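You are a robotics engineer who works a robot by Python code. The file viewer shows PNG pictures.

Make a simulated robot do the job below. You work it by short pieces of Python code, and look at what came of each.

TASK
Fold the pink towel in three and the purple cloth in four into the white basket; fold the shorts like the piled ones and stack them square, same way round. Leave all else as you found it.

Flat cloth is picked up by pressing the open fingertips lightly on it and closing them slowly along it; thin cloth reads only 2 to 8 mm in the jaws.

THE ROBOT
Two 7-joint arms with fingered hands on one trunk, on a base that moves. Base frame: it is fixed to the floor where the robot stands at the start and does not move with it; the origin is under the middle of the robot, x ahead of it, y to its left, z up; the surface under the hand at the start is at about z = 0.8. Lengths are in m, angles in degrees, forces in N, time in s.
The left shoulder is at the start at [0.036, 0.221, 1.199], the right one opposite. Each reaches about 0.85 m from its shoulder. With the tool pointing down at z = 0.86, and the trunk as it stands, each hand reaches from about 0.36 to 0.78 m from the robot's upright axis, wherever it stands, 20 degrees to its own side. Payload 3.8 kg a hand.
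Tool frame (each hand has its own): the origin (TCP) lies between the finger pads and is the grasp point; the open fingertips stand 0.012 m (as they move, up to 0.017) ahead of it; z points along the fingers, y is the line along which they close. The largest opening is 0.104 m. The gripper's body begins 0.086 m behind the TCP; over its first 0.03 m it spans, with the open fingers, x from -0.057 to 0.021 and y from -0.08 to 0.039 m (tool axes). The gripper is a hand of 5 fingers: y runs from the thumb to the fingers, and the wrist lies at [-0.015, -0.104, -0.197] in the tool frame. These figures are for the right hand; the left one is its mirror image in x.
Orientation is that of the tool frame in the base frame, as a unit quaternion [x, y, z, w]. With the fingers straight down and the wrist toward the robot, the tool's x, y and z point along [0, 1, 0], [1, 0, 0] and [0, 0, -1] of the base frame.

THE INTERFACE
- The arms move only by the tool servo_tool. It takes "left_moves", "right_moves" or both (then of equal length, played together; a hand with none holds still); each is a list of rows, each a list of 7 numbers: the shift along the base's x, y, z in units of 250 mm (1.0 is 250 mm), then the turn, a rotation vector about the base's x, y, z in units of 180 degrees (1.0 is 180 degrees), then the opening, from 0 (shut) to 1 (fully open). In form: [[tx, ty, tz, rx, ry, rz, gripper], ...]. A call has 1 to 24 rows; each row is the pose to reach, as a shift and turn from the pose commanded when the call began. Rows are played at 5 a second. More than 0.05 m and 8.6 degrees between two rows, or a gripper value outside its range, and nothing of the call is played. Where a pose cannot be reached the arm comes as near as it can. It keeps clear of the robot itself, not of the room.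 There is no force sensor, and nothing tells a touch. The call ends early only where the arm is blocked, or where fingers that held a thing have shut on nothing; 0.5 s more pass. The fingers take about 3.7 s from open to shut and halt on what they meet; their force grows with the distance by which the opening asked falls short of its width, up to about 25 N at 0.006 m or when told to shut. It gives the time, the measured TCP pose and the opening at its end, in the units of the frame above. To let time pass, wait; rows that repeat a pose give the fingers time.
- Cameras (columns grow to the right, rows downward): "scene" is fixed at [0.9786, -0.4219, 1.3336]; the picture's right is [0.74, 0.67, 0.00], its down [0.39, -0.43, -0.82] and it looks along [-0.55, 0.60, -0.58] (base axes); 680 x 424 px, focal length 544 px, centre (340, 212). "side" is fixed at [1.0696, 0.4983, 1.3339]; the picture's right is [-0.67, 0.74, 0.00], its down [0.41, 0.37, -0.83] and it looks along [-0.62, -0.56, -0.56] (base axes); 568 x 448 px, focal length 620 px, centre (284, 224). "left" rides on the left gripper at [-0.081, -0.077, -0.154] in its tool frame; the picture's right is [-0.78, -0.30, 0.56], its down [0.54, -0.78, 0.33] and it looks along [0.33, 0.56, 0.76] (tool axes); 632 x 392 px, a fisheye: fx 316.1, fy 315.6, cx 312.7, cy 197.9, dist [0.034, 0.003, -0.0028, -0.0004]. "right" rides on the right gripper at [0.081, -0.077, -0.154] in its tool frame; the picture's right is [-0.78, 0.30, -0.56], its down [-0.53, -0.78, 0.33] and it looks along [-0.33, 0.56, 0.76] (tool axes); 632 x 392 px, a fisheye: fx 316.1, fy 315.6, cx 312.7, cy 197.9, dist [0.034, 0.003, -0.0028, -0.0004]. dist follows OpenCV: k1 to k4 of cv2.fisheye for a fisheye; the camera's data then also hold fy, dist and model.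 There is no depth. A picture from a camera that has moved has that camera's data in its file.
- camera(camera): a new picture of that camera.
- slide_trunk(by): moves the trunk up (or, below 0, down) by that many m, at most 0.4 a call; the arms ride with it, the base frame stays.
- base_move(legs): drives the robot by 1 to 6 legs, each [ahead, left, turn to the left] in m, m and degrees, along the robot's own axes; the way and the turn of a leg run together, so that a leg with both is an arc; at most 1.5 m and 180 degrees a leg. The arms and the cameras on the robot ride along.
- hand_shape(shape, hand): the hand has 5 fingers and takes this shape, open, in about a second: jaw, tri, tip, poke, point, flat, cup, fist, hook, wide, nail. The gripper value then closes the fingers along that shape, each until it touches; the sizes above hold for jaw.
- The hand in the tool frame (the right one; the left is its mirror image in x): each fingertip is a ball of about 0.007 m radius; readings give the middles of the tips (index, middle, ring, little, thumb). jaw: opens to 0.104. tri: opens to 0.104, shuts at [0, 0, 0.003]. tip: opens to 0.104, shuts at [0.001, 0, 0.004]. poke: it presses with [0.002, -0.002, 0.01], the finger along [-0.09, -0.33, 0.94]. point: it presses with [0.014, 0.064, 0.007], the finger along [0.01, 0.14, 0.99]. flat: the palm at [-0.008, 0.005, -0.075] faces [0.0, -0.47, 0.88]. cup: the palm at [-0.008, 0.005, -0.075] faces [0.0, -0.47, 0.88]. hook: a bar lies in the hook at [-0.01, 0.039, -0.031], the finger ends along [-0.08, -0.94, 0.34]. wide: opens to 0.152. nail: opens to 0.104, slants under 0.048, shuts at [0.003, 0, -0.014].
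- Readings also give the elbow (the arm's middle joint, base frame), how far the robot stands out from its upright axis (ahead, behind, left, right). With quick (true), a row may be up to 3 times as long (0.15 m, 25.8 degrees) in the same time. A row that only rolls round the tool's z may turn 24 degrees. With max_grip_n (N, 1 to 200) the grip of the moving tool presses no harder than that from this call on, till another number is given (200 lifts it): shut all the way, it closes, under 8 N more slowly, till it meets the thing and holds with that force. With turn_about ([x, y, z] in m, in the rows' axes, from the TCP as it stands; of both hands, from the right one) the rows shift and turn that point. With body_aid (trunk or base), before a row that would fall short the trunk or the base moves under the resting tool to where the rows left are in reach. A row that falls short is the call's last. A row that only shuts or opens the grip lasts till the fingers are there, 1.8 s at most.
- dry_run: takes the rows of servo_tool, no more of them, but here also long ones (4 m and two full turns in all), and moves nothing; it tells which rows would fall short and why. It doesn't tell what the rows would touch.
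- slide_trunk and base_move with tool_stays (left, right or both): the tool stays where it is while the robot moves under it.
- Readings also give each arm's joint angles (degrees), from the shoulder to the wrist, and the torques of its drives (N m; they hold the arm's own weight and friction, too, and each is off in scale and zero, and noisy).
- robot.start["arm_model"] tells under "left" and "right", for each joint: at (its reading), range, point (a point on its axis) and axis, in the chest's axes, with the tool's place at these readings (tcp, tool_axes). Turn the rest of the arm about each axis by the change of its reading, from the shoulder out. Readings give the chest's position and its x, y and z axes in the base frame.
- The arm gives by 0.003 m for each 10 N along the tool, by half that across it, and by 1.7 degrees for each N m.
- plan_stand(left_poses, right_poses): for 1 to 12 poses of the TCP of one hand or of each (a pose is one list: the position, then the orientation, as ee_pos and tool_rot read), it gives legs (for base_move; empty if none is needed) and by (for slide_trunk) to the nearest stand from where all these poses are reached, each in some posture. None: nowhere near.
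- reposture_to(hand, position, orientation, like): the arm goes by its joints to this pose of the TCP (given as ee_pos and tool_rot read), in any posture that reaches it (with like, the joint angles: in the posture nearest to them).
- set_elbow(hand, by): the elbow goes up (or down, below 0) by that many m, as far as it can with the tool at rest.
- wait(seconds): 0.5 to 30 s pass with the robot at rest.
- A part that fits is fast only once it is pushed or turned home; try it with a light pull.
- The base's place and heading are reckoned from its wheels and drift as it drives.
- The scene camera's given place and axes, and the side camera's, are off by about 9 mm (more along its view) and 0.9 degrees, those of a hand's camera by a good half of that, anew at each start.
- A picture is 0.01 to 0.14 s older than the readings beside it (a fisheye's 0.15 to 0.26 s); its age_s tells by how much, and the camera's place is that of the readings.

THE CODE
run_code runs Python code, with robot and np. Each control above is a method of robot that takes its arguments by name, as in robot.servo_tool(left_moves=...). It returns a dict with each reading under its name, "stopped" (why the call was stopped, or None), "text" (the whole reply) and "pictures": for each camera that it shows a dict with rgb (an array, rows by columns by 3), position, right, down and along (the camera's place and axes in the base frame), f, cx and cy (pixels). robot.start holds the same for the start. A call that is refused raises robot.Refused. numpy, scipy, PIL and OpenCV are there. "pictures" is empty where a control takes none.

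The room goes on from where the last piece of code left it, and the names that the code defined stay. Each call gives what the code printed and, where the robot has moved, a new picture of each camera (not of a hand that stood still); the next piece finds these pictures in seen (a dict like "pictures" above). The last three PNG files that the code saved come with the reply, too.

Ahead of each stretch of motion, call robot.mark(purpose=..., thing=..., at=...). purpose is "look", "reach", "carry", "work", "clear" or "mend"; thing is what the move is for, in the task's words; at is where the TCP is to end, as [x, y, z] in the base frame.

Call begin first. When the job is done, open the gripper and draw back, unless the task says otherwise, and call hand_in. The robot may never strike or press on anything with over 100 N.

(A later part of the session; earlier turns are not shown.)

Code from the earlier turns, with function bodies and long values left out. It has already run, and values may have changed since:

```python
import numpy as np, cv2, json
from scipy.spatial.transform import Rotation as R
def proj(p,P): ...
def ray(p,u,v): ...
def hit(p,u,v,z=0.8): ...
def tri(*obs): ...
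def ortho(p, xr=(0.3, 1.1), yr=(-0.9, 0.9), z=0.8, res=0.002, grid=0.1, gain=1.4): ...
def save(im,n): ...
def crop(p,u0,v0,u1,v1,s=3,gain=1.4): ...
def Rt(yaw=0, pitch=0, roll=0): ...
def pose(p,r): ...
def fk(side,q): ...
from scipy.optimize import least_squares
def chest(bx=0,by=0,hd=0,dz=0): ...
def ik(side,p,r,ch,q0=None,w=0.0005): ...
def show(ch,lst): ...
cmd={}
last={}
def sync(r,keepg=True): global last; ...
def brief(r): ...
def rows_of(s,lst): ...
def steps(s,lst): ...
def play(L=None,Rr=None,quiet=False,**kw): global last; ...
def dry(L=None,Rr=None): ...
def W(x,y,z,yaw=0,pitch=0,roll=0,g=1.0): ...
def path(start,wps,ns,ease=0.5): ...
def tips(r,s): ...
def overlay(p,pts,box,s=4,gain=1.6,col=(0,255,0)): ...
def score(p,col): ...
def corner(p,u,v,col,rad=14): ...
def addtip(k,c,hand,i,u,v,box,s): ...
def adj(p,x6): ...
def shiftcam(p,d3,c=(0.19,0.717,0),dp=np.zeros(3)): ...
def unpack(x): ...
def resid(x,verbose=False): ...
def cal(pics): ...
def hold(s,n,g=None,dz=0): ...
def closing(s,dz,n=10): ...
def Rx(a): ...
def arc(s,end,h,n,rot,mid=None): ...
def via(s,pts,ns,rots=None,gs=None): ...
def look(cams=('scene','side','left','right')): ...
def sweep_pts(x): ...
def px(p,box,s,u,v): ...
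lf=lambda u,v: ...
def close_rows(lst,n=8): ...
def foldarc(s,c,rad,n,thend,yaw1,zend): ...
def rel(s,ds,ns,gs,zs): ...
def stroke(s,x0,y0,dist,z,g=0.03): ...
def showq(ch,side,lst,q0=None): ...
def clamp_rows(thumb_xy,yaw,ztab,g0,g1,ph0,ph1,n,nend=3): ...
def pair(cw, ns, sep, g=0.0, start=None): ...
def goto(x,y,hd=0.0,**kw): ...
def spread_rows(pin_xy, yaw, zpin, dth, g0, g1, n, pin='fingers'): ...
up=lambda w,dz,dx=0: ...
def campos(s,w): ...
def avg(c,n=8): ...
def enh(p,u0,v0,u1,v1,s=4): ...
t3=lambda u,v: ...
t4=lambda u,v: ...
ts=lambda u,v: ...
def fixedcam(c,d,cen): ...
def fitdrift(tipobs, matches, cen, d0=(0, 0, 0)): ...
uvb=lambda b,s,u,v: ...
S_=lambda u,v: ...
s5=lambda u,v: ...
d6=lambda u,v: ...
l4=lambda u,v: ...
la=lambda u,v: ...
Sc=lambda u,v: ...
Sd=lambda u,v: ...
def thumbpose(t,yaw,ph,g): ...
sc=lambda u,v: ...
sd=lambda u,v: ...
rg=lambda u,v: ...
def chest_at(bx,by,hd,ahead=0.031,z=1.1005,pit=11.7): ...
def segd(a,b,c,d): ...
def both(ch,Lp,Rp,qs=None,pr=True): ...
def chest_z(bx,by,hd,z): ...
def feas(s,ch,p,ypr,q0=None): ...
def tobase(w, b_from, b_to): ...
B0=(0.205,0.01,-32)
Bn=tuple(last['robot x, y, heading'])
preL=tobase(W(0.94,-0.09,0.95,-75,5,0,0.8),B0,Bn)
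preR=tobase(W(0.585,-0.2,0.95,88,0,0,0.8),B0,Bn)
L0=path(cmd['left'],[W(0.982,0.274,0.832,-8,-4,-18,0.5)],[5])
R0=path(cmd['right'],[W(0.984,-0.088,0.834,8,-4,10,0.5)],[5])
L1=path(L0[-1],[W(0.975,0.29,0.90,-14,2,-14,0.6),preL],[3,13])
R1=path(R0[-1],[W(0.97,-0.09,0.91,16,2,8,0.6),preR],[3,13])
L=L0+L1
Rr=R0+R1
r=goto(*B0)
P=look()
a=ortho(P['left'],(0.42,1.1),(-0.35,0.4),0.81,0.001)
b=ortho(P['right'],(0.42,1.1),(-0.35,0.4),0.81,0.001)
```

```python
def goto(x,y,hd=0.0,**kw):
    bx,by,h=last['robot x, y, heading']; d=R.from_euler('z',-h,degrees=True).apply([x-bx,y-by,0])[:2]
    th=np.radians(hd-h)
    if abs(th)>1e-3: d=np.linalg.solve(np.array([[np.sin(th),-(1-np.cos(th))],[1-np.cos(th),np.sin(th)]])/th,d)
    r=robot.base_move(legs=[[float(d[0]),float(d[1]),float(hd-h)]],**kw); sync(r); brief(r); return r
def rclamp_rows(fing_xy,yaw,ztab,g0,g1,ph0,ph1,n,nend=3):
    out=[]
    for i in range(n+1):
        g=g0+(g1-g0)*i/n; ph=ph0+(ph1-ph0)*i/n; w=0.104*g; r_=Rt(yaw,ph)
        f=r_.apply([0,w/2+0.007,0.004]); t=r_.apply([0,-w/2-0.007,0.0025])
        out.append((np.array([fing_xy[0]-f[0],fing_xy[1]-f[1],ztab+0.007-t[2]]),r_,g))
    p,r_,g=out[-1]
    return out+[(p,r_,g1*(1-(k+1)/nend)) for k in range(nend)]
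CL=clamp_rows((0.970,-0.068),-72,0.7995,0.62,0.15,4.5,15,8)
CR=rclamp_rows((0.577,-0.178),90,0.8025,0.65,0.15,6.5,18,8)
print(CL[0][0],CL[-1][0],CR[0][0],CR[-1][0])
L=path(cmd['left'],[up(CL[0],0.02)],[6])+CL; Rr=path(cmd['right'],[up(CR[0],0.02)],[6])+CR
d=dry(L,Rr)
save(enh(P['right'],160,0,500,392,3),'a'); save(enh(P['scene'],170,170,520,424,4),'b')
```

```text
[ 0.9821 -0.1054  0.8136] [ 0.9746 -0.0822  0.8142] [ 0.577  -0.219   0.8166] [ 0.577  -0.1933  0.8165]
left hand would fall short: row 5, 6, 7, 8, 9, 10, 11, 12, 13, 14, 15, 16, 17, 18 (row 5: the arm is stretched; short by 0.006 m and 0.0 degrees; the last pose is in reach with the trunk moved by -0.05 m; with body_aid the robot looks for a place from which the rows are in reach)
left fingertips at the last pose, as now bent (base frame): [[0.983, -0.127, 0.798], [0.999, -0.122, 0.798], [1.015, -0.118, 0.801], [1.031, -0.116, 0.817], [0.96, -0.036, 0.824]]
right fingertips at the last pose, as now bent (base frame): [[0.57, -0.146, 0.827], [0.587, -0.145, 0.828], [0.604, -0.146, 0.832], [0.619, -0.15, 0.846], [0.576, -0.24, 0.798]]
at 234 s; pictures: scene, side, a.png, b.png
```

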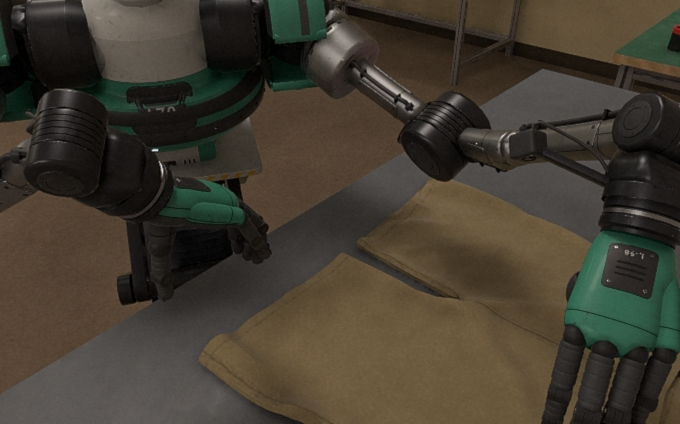

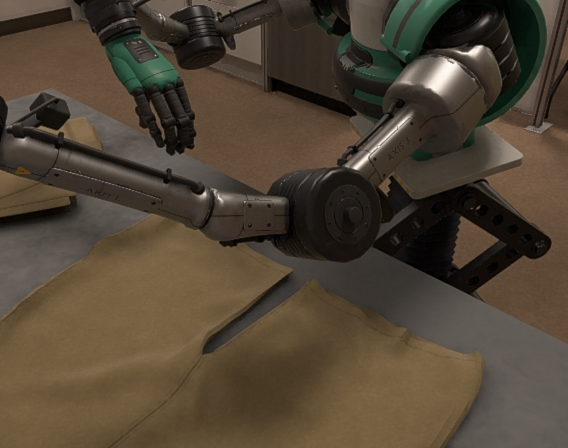

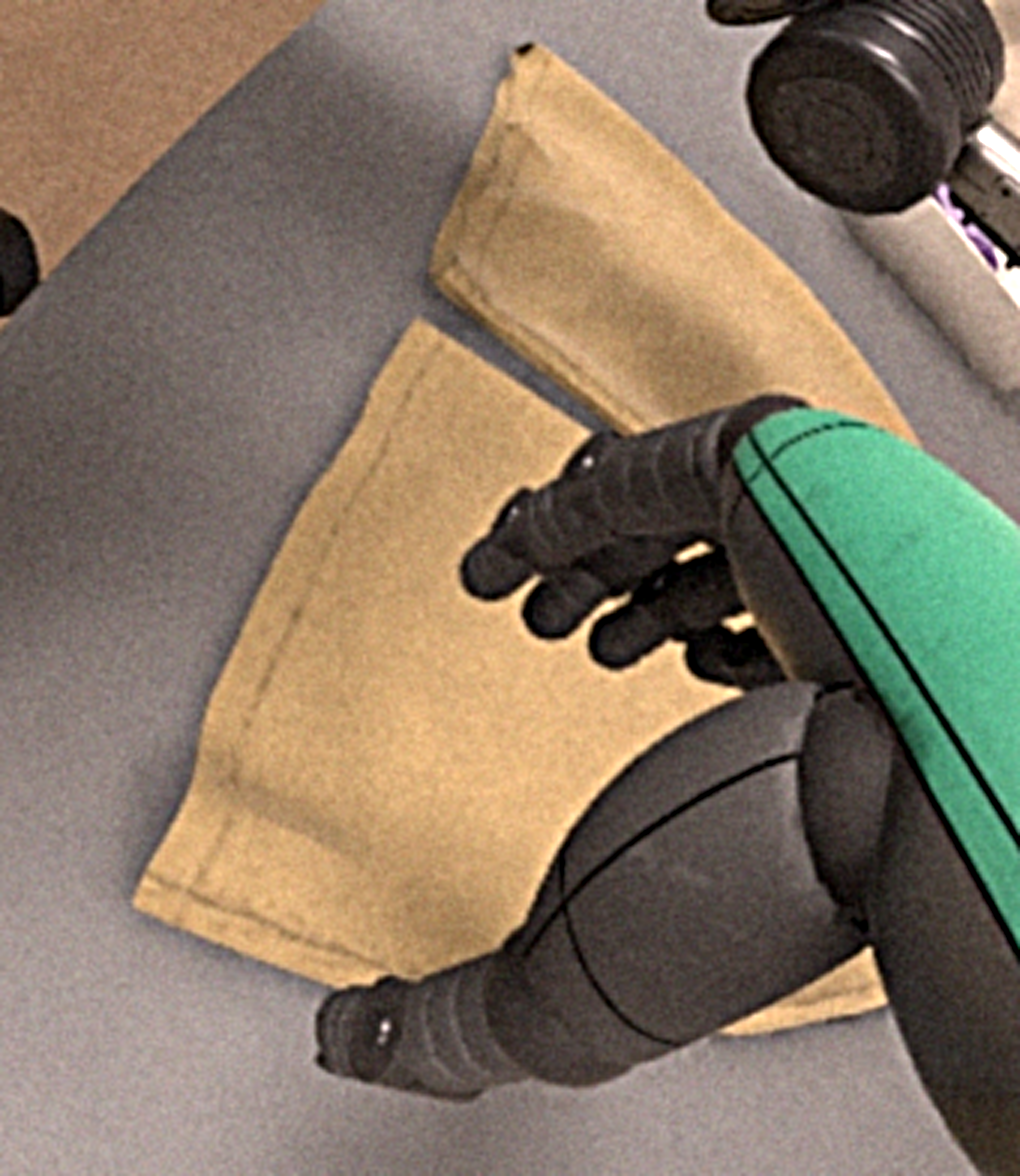

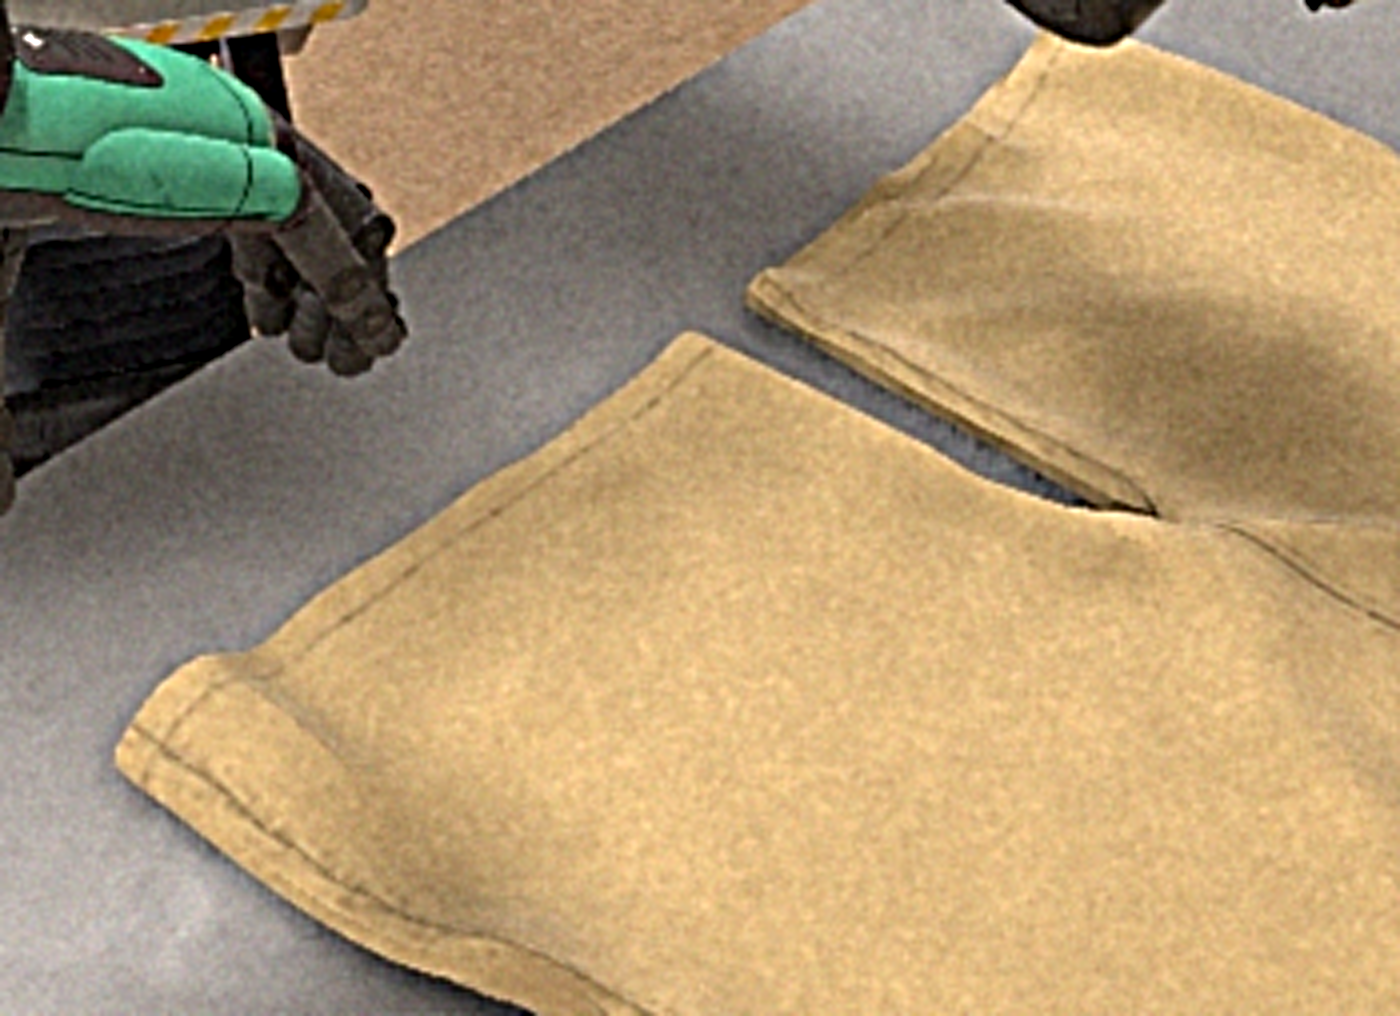

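```python
def dry_from(b,L,Rr):
    Bn=tuple(last['robot x, y, heading'])
    f=lambda l:None if l is None else [tobase(w,b,Bn) for w in l]
    L2,R2=f(L),f(Rr); n=len(L2 if L2 is not None else R2); idx=np.unique(np.round(np.linspace(0,n-1,min(n,24))).astype(int)); args={}
    if L2 is not None: args['left_moves']=rows_of('left',[L2[i] for i in idx])
    if R2 is not None: args['right_moves']=rows_of('right',[R2[i] for i in idx])
    t=robot.dry_run(**args)['text']; print(b,[l[:230] for l in t.split('\n') if 'fingertips' not in l])
AL=path(CL[-1],[W(0.968,-0.072,0.85,-74,-8,0,0),W(0.965,-0.045,0.895,-76,2,0,0)],[3,3])
AR=path(CR[-1],[W(0.577,-0.175,0.89,88,10,0,0),W(0.572,-0.085,0.99,84,0,0,0)],[3,3])
for b in [(0.205,0.0,-33.1),(0.21,-0.01,-33.1),(0.21,0.0,-36)]:
    dry_from(b,CL+AL,CR+AR)
    for D in (0.24,0.28):
        sh=lambda w:(w[0]+[0,D,0],w[1],w[2])
        EL=path(sh(AL[-1]),[W(0.96,0.235,0.83,-90,30,0,0)],[6]); ER=path(sh(AR[-1]),[W(0.567,0.31,0.83,80,-15,0,0)],[6])
        b2=(b[0],b[1]+D,b[2]); dry_from(b2,[sh(w) for w in AL[-1:]]+EL,[sh(w) for w in AR[-1:]]+ER)
```

```text
(0.205, 0.0, -33.1) ['every row is in reach']
(0.205, 0.24, -33.1) ['every row is in reach']
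(0.205, 0.28, -33.1) ['every row is in reach']
(0.21, -0.01, -33.1) ['every row is in reach']
(0.21, 0.22999999999999998, -33.1) ['every row is in reach']
(0.21, 0.27, -33.1) ['every row is in reach']
(0.21, 0.0, -36) ['every row is in reach']
(0.21, 0.24, -36) ['every row is in reach']
(0.21, 0.28, -36) ['every row is in reach']
at 234 s; pictures: scene, side
```

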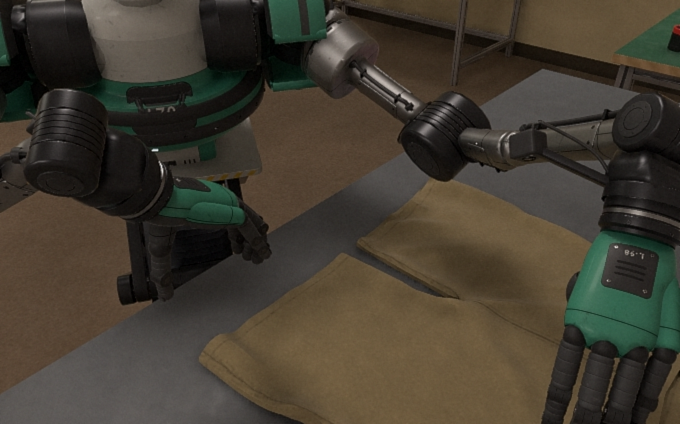

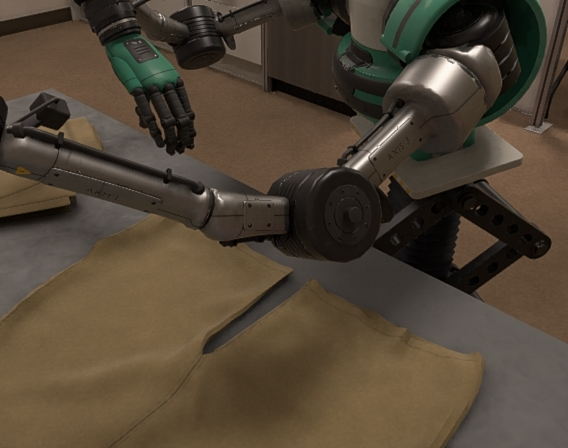

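```python
bx,by,h=last['robot x, y, heading']; Rz=R.from_euler('z',h,degrees=True)
def f(v):
    a,w,z=v; l=np.array([bx,by,0])+Rz.apply([a,w,z]); r_=np.array([bx,by,0])+Rz.apply([a,-w,z])
    return np.r_[proj(P['right'],l[None])[0]-[168,87],proj(P['scene'],r_[None])[0]-[121,290]]
s=least_squares(f,[0.14,0.11,0.7]); print(s.x,s.fun, np.array([bx,by,0])+Rz.apply(s.x))
print(hit(P['right'],160,118,0.801),hit(P['right'],90,205,0.801))
```

```text
[0.1492 0.1252 0.7006] [-1.7088  1.821  -2.2987 -1.4187] [0.3758 0.0392 0.7006]
[ 0.4181 -0.0751  0.801 ] [ 0.4108 -0.1932  0.801 ]
at 234 s; pictures: none, as the robot has not moved
```

```python
robot.mark(purpose='reach',thing='shorts',at=[0.982,-0.105,0.814])
r=goto(0.204,0.0,-33.1)
L=path(cmd['left'],[up(CL[0],0.022)],[5]); Rr=path(cmd['right'],[up(CR[0],0.022)],[5])
r=play(L,Rr)
P=look()
def ov(c,s,box,sc=3):
    im=P[c]['rgb'].copy(); return im
a=ortho(P['left'],(0.85,1.08),(-0.2,0.05),0.809,0.0004,0.05); b=ortho(P['right'],(0.47,0.70),(-0.3,-0.05),0.81,0.0004,0.05)
save(np.hstack([a,b]),'b'); print(tips(r,'left').round(3),tips(r,'right').round(3))
```

```text
t 235.8 stopped None base [0.2093, 0.0016, -32.8] chest [0.2291, -0.0148, 1.1014]
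  left [0.9386, -0.1081, 0.9485] err mm [0. 0. 0.] rot err 0.0 w 0.0836 q [72.3, 31.4, -14.0, 62.3, 61.6, -88.7, -39.0] tq [15.7, 3.34, 3.69, 6.01, 0.53, 0.72, 0.02]
  right [0.5814, -0.2109, 0.9489] err mm [0. 0. 0.] rot err 0.0 w 0.0836 q [74.9, 17.2, -47.8, 94.8, 94.9, -100.5, -48.1] tq [15.77, -0.89, 7.28, 2.38, 0.62, 0.65, 0.06]
t 237.4 stopped None base [0.2092, 0.0017, -32.8] chest [0.2296, -0.015, 1.1014]
  left [0.9826, -0.1058, 0.8354] err mm [ 0.5 -0.4 -0.2] rot err 0.3 w 0.0673 q [79.6, 24.2, -21.1, 32.9, 53.3, -76.9, -49.7] tq [17.33, 2.56, 2.78, 6.26, 0.59, 0.4, 0.05]
  right [0.5777, -0.2186, 0.8385] err mm [ 0.7  0.4 -0.1] rot err 0.2 w 0.068 q [61.4, 21.2, -49.2, 92.3, 92.5, -93.4, -63.9] tq [14.99, -0.29, 7.37, 3.75, 0.86, 0.49, 0.1]
Traceback (most recent call last):
  File "code111", line 9, in <module>
    save(np.hstack([a,b]),'b'); print(tips(r,'left').round(3),tips(r,'right').round(3))
         ~~~~~~~~~^^^^^^^
ValueError: all the input array dimensions except for the concatenation axis must match exactly, but along dimension 0, the array at index 0 has size 576 and the array at index 1 has size 575
at 237 s; pictures: scene, right, left, side
```

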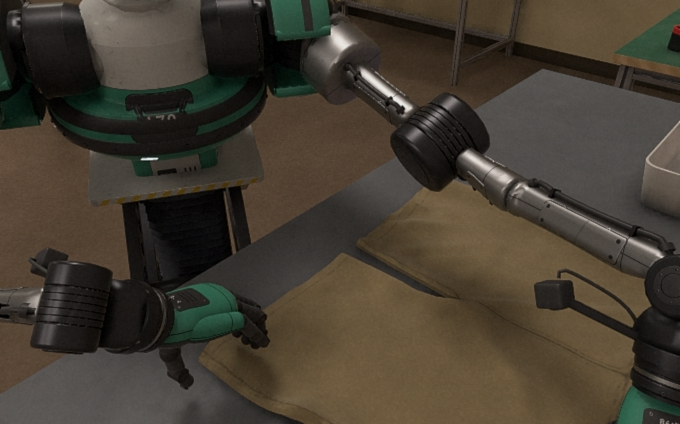

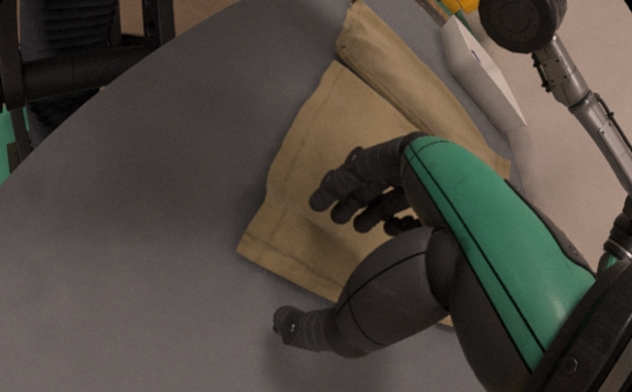

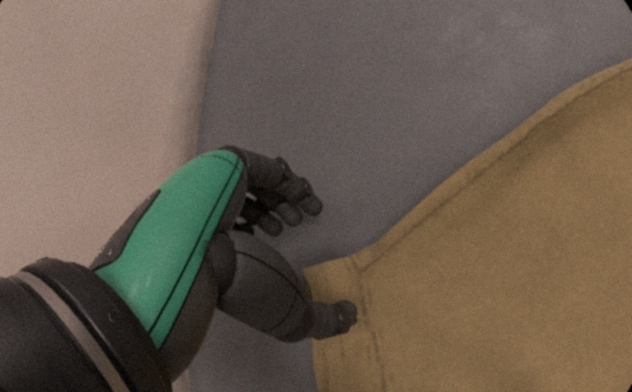

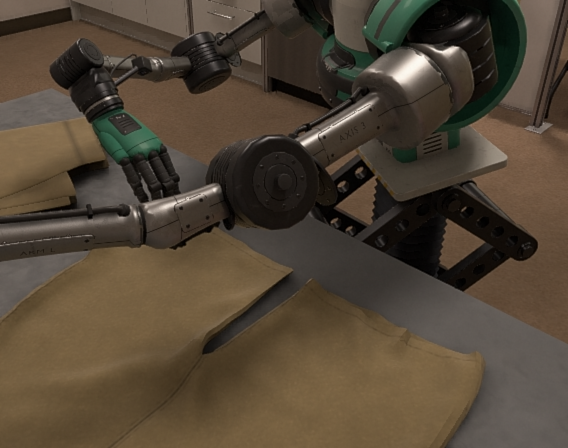

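```python
def hs(*ims):
    h=min(i.shape[0] for i in ims); return np.hstack([i[:h] for i in ims])
def omark(p,xr,yr,z,res,grid,pts=(),col=(255,0,0)):
    im=ortho(p,xr,yr,z,res,grid)
    for q in pts: cv2.circle(im,(int((yr[1]-q[1])/res),int((xr[1]-q[0])/res)),max(2,int(0.007/res)),col,1)
    return im
a=omark(P['left'],(0.85,1.08),(-0.2,0.05),0.809,0.0004,0.05,tips(r,'left')); b=omark(P['right'],(0.47,0.70),(-0.3,-0.05),0.81,0.0004,0.05,tips(r,'right'))
save(hs(a,b),'b'); print(tips(r,'left').round(3),tips(r,'right').round(3))
```

```text
[[ 0.989 -0.143  0.829]
 [ 1.005 -0.14   0.828]
 [ 1.021 -0.135  0.832]
 [ 1.037 -0.132  0.845]
 [ 0.971 -0.067  0.834]] [[ 0.571 -0.178  0.84 ]
 [ 0.589 -0.177  0.839]
 [ 0.605 -0.178  0.843]
 [ 0.62  -0.178  0.856]
 [ 0.578 -0.259  0.83 ]]
at 237 s; pictures: b.png
```

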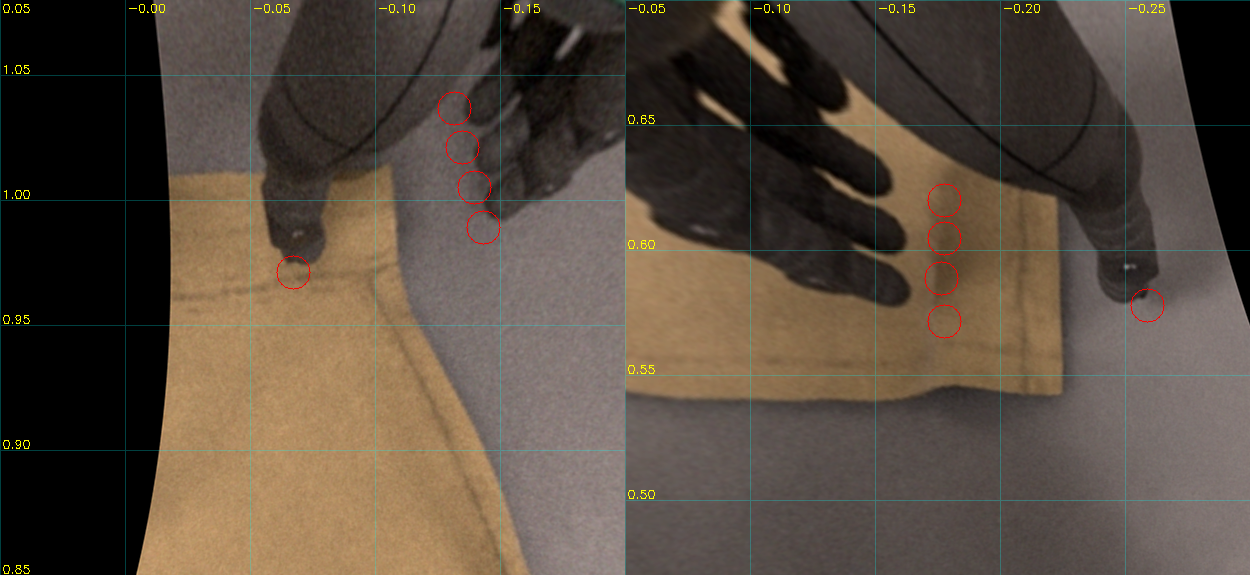

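```python
tq0={s:np.array(last[s+'_joint torques']) for s in ('left','right')}
r=play(path(cmd['left'],[CL[0]],[3]),path(cmd['right'],[CR[0]],[3]))
for s in tq0: print(s,(np.array(r[s+'_joint torques'])-tq0[s]).round(2),tips(r,s).round(4)[[0,1,4]])
P=look()
save(hs(enh(P['left'],220,130,420,370,3),enh(P['right'],200,130,420,370,3)),'a'); save(enh(P['scene'],120,270,320,424,5),'b')
```

```text
t 238.5 stopped None base [0.2092, 0.0017, -32.8] chest [0.2294, -0.015, 1.1014]
  left [0.9824, -0.1062, 0.814] err mm [ 0.3 -0.8  0.4] rot err 0.3 w 0.0673 q [78.6, 23.5, -20.8, 30.6, 53.4, -74.5, -51.5] tq [16.3, 2.23, 2.21, 6.29, 0.44, 0.34, -0.01]
  right [0.5772, -0.2192, 0.8178] err mm [ 0.2 -0.2  1.2] rot err 0.1 w 0.068 q [59.8, 21.4, -50.1, 91.3, 91.1, -92.1, -66.1] tq [13.93, -0.51, 6.1, 3.15, 0.55, 0.36, 0.08]
left [-1.03 -0.33 -0.57  0.03 -0.15 -0.06 -0.06] [[ 0.9886 -0.1438  0.8075]
 [ 1.0049 -0.1397  0.8066]
 [ 0.9706 -0.0678  0.8123]]
right [-1.06 -0.22 -1.27 -0.6  -0.31 -0.13 -0.02] [[ 0.571  -0.1782  0.8188]
 [ 0.5883 -0.1773  0.8179]
 [ 0.5771 -0.2603  0.8096]]
at 239 s; pictures: scene, right, left, side, a.png, b.png
```

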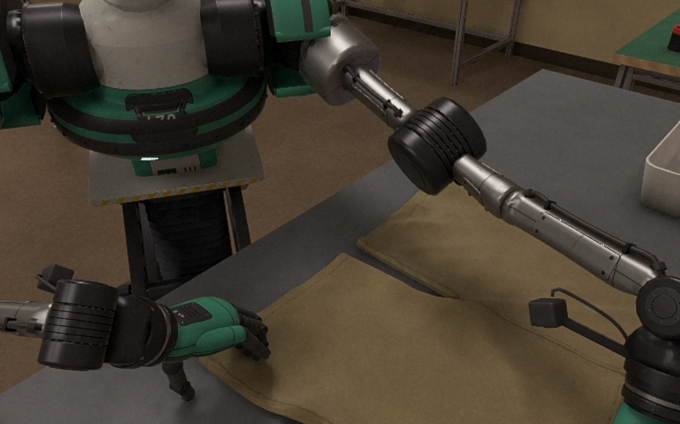

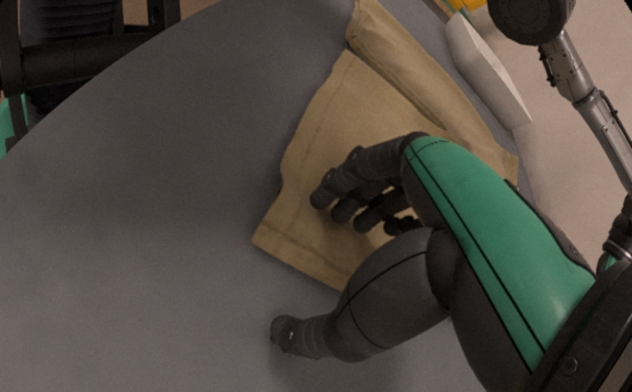

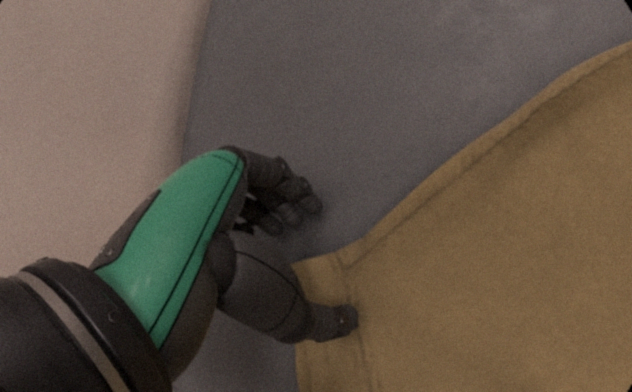

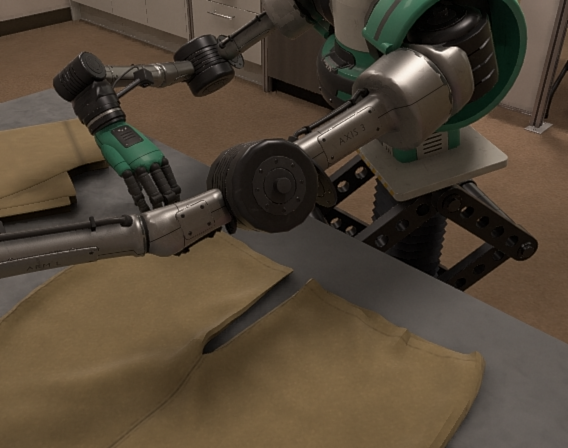

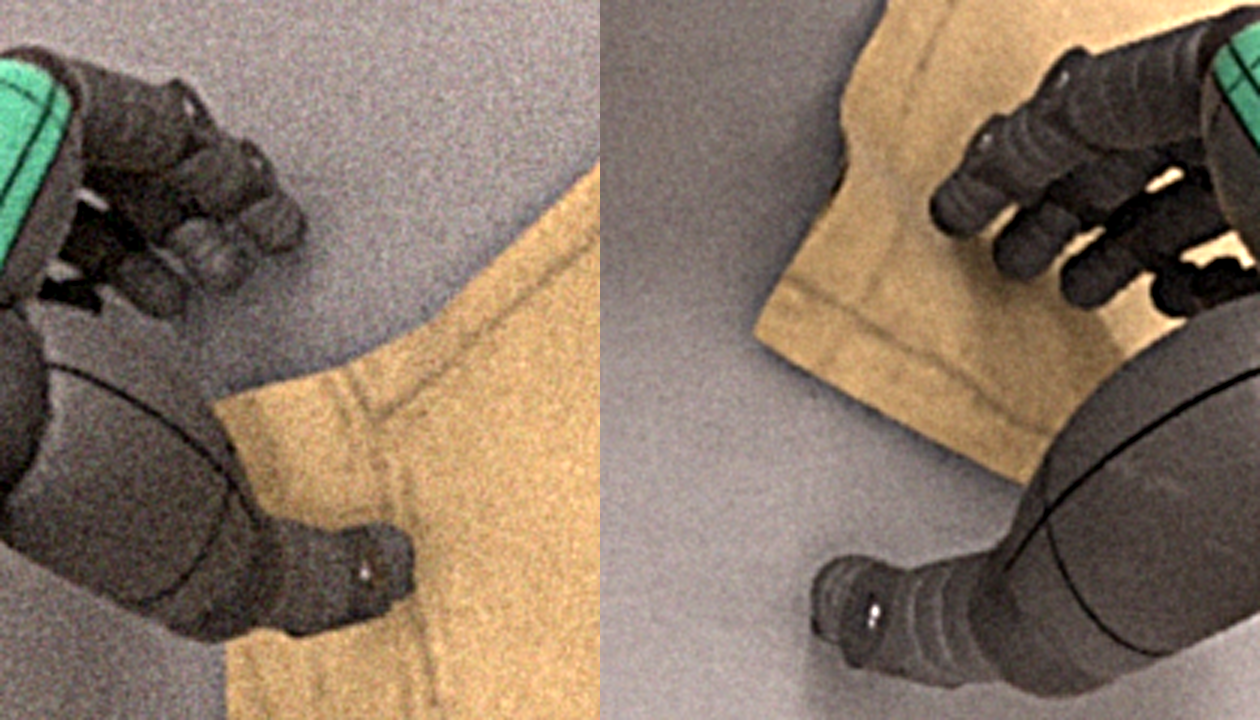

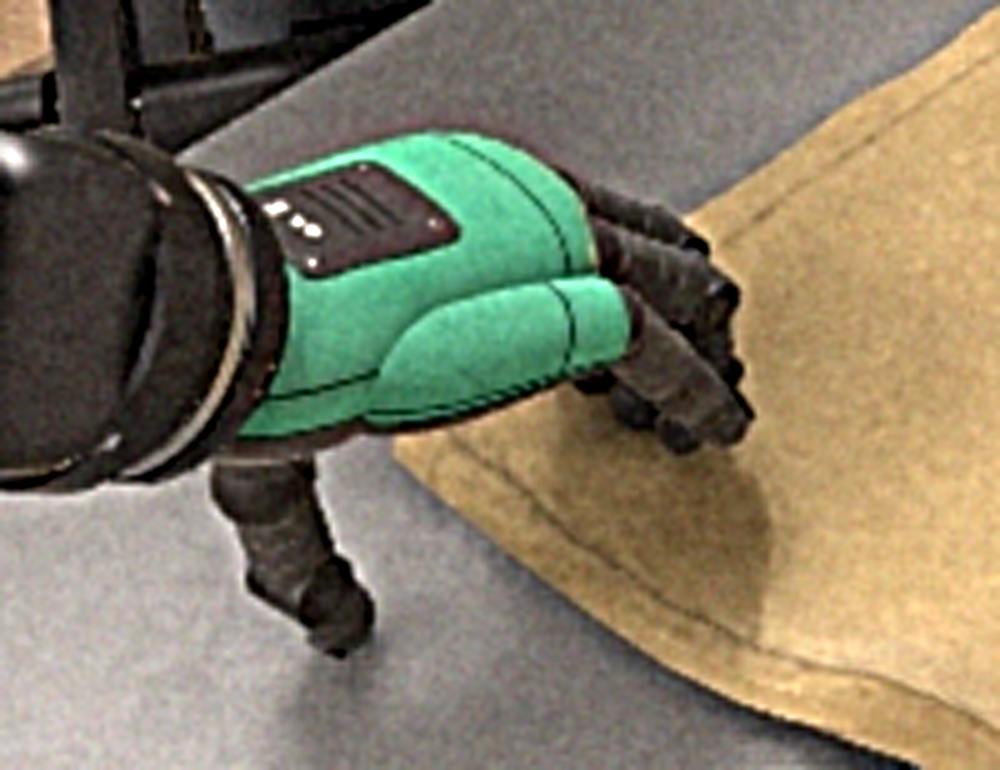

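```python
CR=rclamp_rows((0.577,-0.179),90,0.803,0.65,0.15,4.5,16,8)
CL=clamp_rows((0.970,-0.068),-72,0.7990,0.62,0.15,4.5,15,8)
r=play(CL,CR,max_grip_n=16)
P=look()
save(hs(enh(P['left'],220,130,420,370,3),enh(P['right'],200,130,420,370,3)),'a'); save(enh(P['scene'],120,270,320,424,5),'b')
```

```text
t 242.0 stopped None base [0.2092, 0.0017, -32.8] chest [0.2295, -0.0152, 1.1013]
  left [0.9749, -0.0827, 0.814] err mm [ 0.3 -0.5  0.3] rot err 0.2 w 0.0068 q [85.6, 21.0, -26.0, 20.5, 47.9, -78.5, -51.3] tq [17.45, 1.51, 1.73, 5.85, 0.27, 0.3, -0.01]
  right [0.5772, -0.1945, 0.8161] err mm [ 0.2 -0.2 -0.4] rot err 0.1 w 0.0103 q [55.7, 19.8, -47.5, 89.7, 95.8, -89.8, -68.8] tq [14.26, -1.24, 6.65, 3.77, 1.03, 0.44, 0.07]
at 242 s; pictures: scene, right, left, side, a.png, b.png
```

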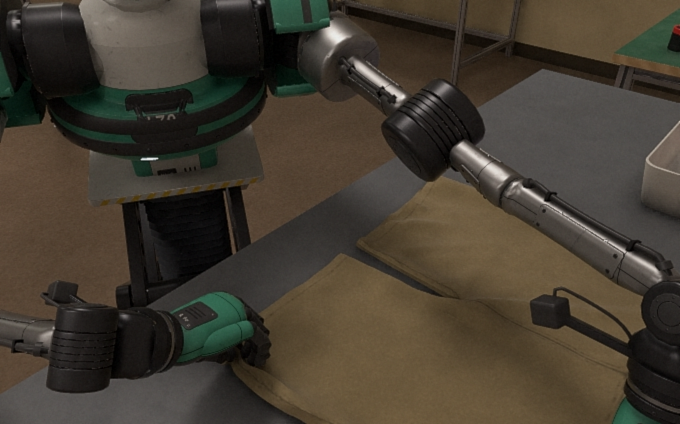

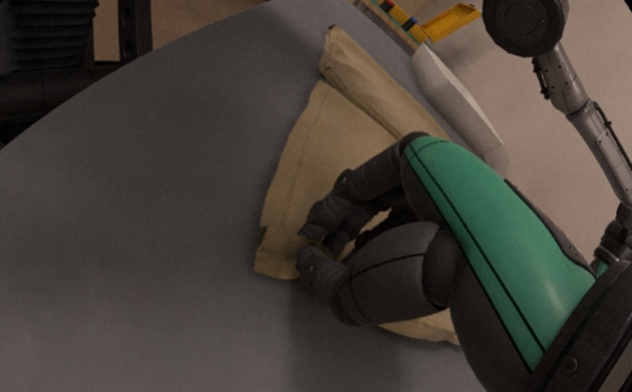

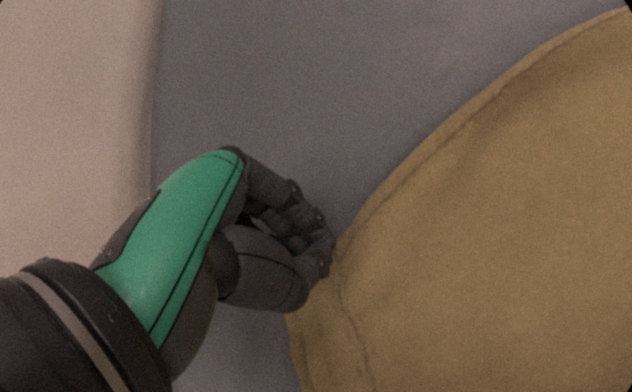

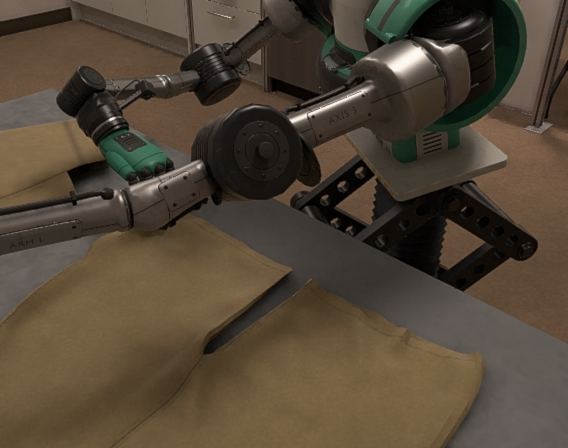

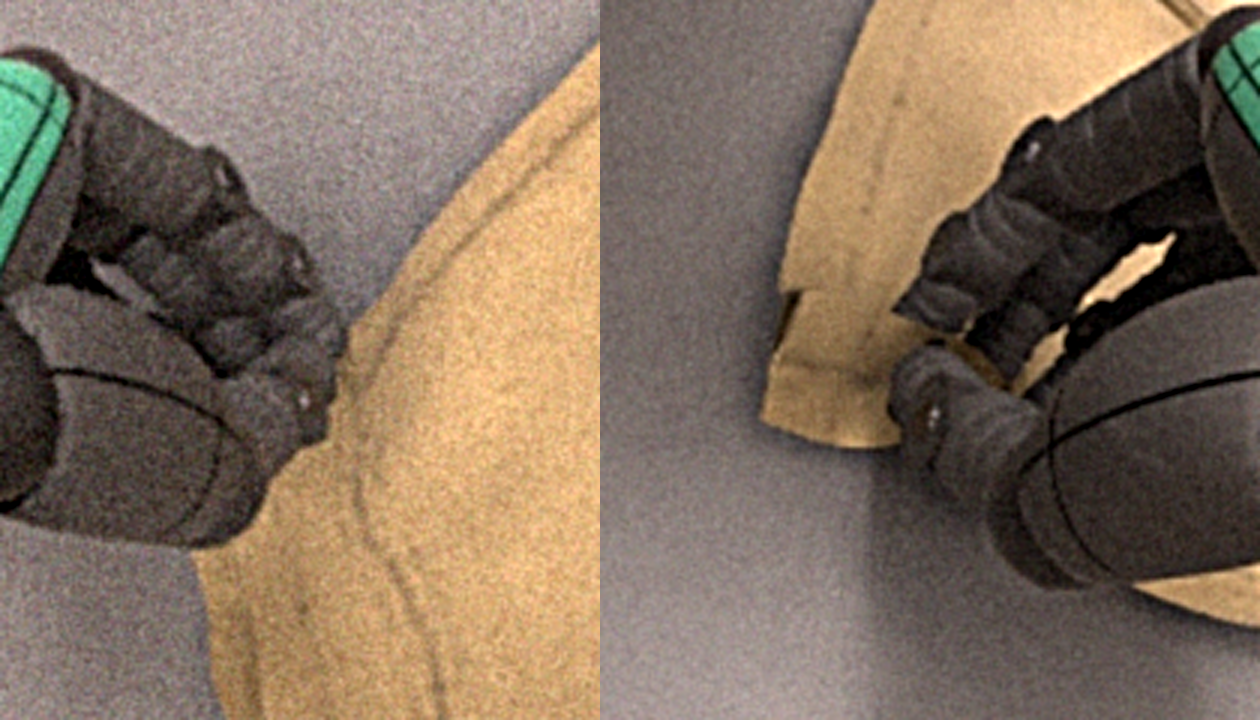

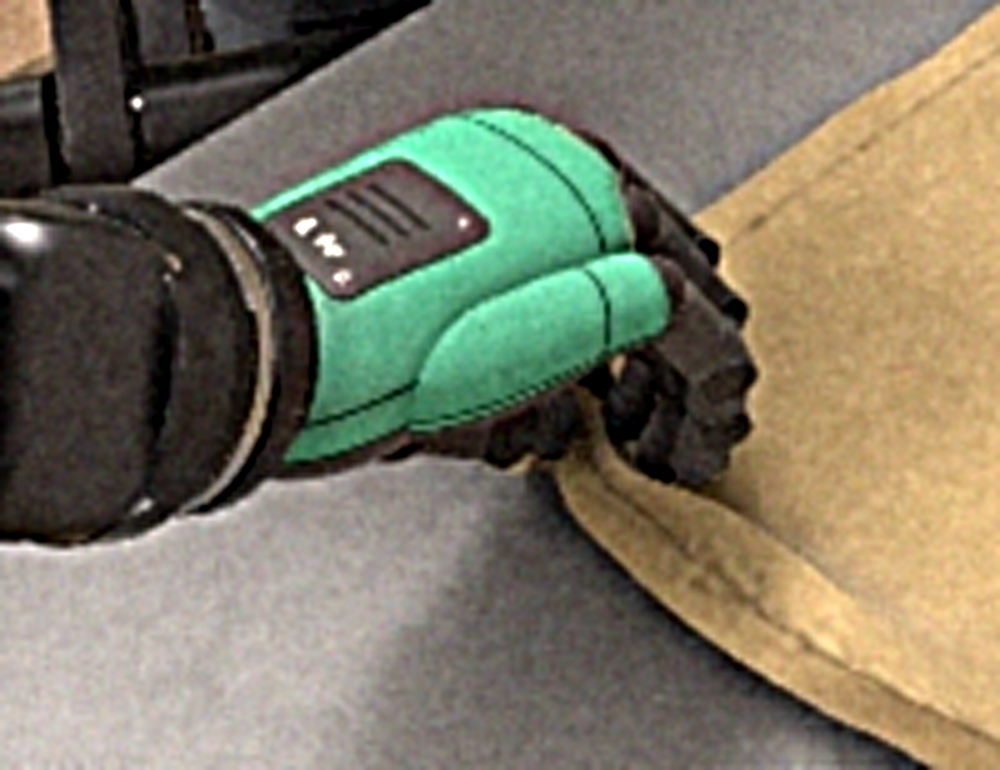

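```python
robot.mark(purpose='work',thing='shorts',at=[0.965,-0.045,0.895])
AL=path(cmd['left'],[W(0.971,-0.072,0.852,-74,-8,0,0),W(0.968,-0.04,0.895,-76,2,0,0)],[4,4])
AR=path(cmd['right'],[W(0.577,-0.175,0.89,88,10,0,0),W(0.572,-0.08,0.985,84,0,0,0)],[4,4])
r=play(AL[:4],AR[:4])
P=look()
save(hs(enh(P['left'],220,130,420,370,3),enh(P['right'],200,130,420,370,3)),'a')
```

```text
t 243.3 stopped None base [0.2092, 0.0017, -32.8] chest [0.2298, -0.0152, 1.1009]
  left [0.9716, -0.0716, 0.8509] err mm [ 0.6  0.4 -1.1] rot err 0.2 w 0.0065 q [76.7, 28.5, -20.4, 41.8, 53.2, -84.8, -48.5] tq [17.36, 2.42, 2.87, 6.02, 0.37, 0.39, -0.05]
  right [0.577, -0.1755, 0.8892] err mm [ 0.  -0.5 -0.8] rot err 0.3 w 0.0087 q [63.7, 18.3, -48.2, 97.0, 95.1, -91.7, -54.2] tq [14.25, -1.5, 7.45, 2.93, 0.99, 0.67, 0.04]
at 243 s; pictures: scene, right, left, side, a.png
```

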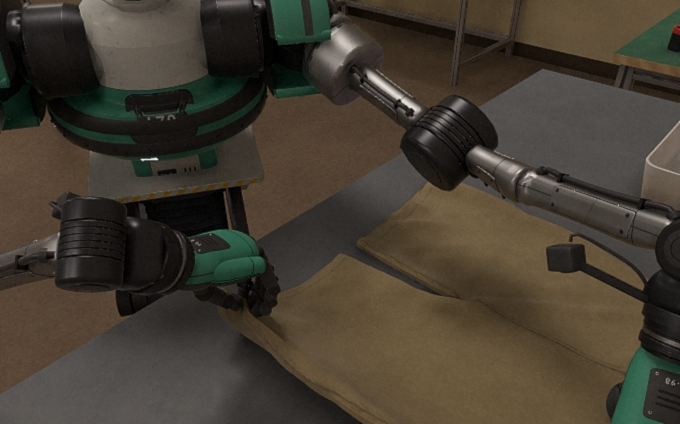

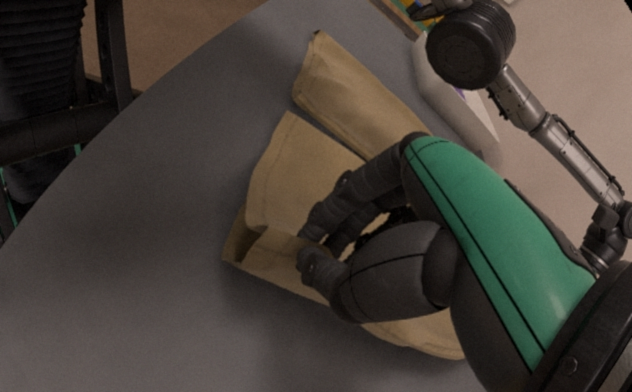

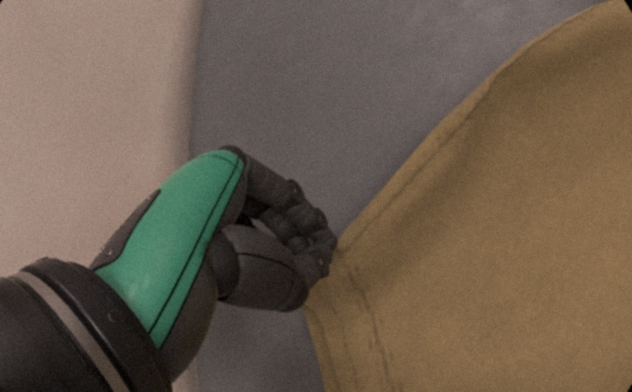

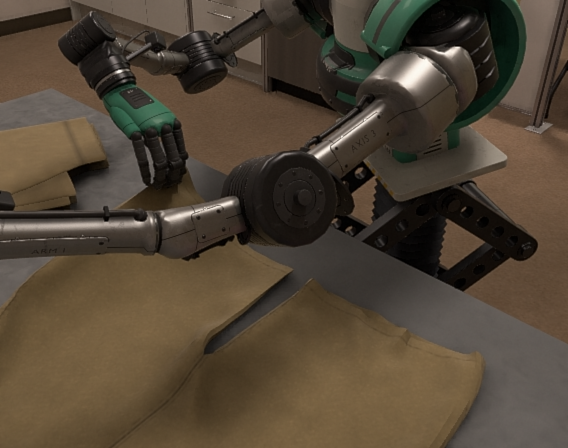

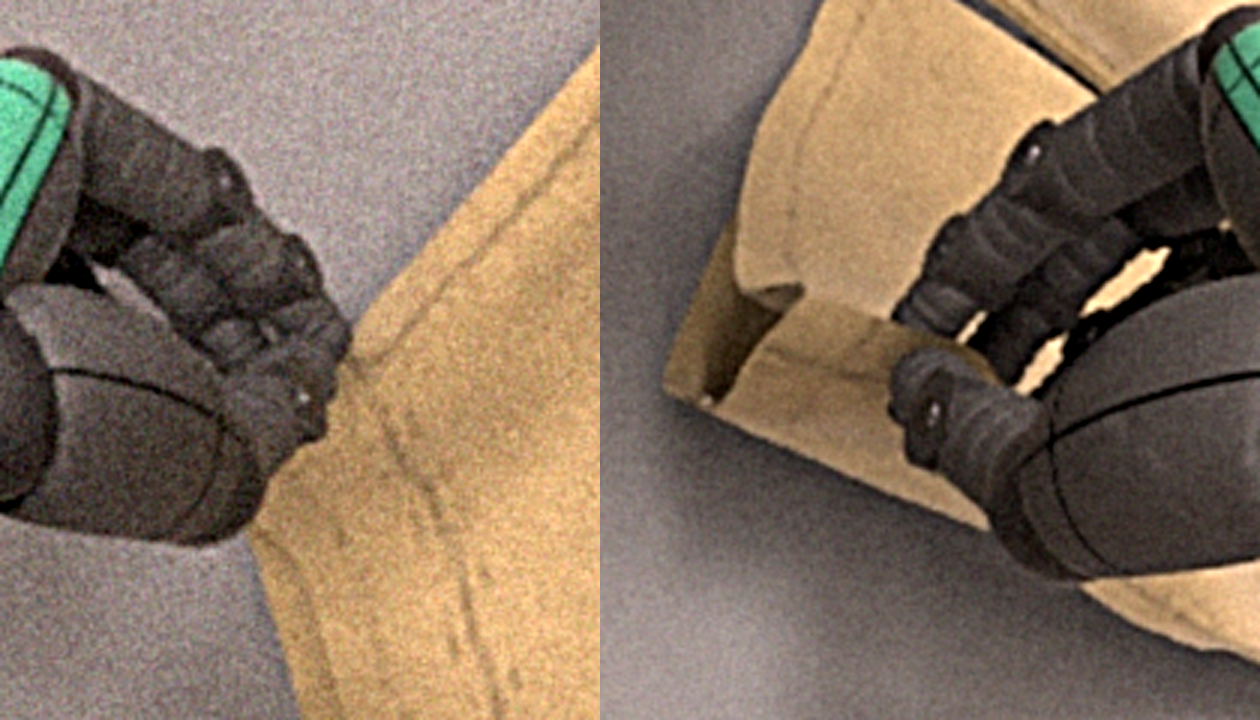

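```python
AL=path(cmd['left'],[W(0.968,-0.04,0.925,-77,2,0,0)],[5])
AR=path(cmd['right'],[W(0.574,-0.13,0.975,85,3,0,0),W(0.572,-0.058,1.03,80,-4,0,0)],[3,2])
print(steps('left',AL),steps('right',AR))
d=dry(AL,AR)
D=0.24; sh=lambda w:(w[0]+[0,D,0],w[1],w[2]); b=last['robot x, y, heading']
EL=path(sh(AL[-1]),[W(0.96,0.262,0.83,-92,30,0,0)],[8]); ER=path(sh(AR[-1]),[W(0.567,0.28,0.95,80,-10,0,0),W(0.567,0.335,0.83,80,-15,0,0)],[4,4])
dry_from((b[0],b[1]+D,b[2]),[sh(AL[-1])]+EL,[sh(AR[-1])]+ER)
```

```text
(np.float64(0.02030014401536757), np.float64(2.656868083127892)) (np.float64(0.04982666449831791), np.float64(4.3002584792951275))
every row is in reach
left fingertips at the last pose, as now bent (base frame): [[0.964, -0.051, 0.922], [0.981, -0.047, 0.922], [0.996, -0.04, 0.925], [1.012, -0.038, 0.937], [0.968, -0.042, 0.926]]
right fingertips at the last pose, as now bent (base frame): [[0.569, -0.046, 1.025], [0.585, -0.049, 1.026], [0.6, -0.056, 1.028], [0.616, -0.056, 1.042], [0.571, -0.06, 1.03]]
(0.2092, 0.2417, -32.8) ['every row is in reach']
at 244 s; pictures: scene, side
```

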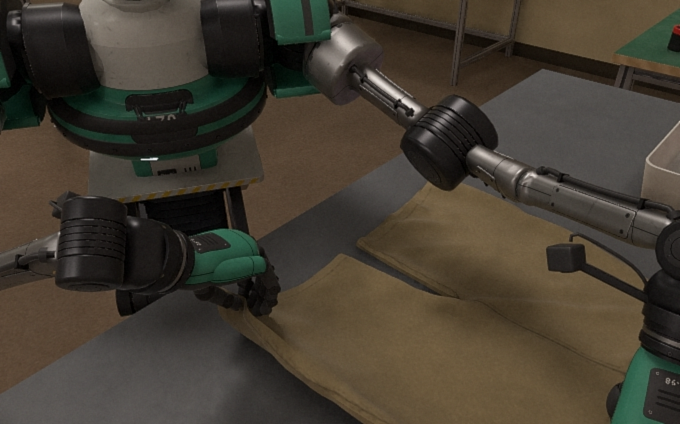

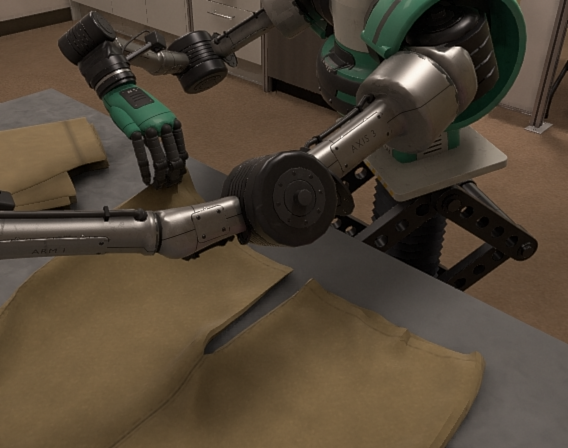

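```python
AR=path(cmd['right'],[W(0.574,-0.13,0.975,85,3,0,0),W(0.572,-0.058,1.03,80,-4,0,0)],[3,3]); AL=path(cmd['left'],[W(0.968,-0.04,0.925,-77,2,0,0)],[6])
robot.mark(purpose='work',thing='shorts',at=[0.962,0.262,0.83])
r=play(AL,AR)
if r['left_width']>0.002 and r['right_width']>0.002:
    b=last['robot x, y, heading']; r=goto(b[0]-0.005,b[1]+0.235,b[2])
P=look()
save(hs(enh(P['left'],0,0,632,392,1.3),enh(P['right'],0,0,632,392,1.3)),'a')
```

```text
t 246.0 stopped None base [0.2092, 0.0017, -32.8] chest [0.2298, -0.0149, 1.1017]
  left [0.9682, -0.0401, 0.9249] err mm [ 0.2 -0.1 -0.1] rot err 0.4 w 0.0057 q [73.9, 35.1, -12.3, 53.1, 61.5, -91.0, -49.7] tq [16.15, 4.52, 3.37, 5.96, 0.57, 0.49, 0.01]
  right [0.5717, -0.0581, 1.0296] err mm [-0.3 -0.1 -0.4] rot err 0.3 w 0.0084 q [92.4, 2.1, -57.9, 96.7, 95.7, -91.4, -19.3] tq [14.68, -0.93, 8.96, 0.72, 0.42, 0.76, 0.1]
t 248.5 stopped None base [0.2009, 0.2349, -33.0] chest [0.2228, 0.2184, 1.1018]
  left [0.9611, 0.1953, 0.9252] err mm [0. 0. 0.] rot err 0.0 w 0.0057 q [73.5, 35.3, -12.0, 53.6, 61.7, -90.8, -49.7] tq [15.61, 4.37, 3.31, 6.11, 0.61, 0.65, -0.01]
  right [0.5648, 0.176, 1.0297] err mm [0. 0. 0.] rot err 0.0 w 0.0084 q [92.4, 2.1, -57.9, 96.7, 95.7, -91.4, -19.3] tq [13.93, -0.92, 8.09, 0.57, 0.39, 0.79, 0.07]
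at 249 s; pictures: scene, right, left, side, a.png
```

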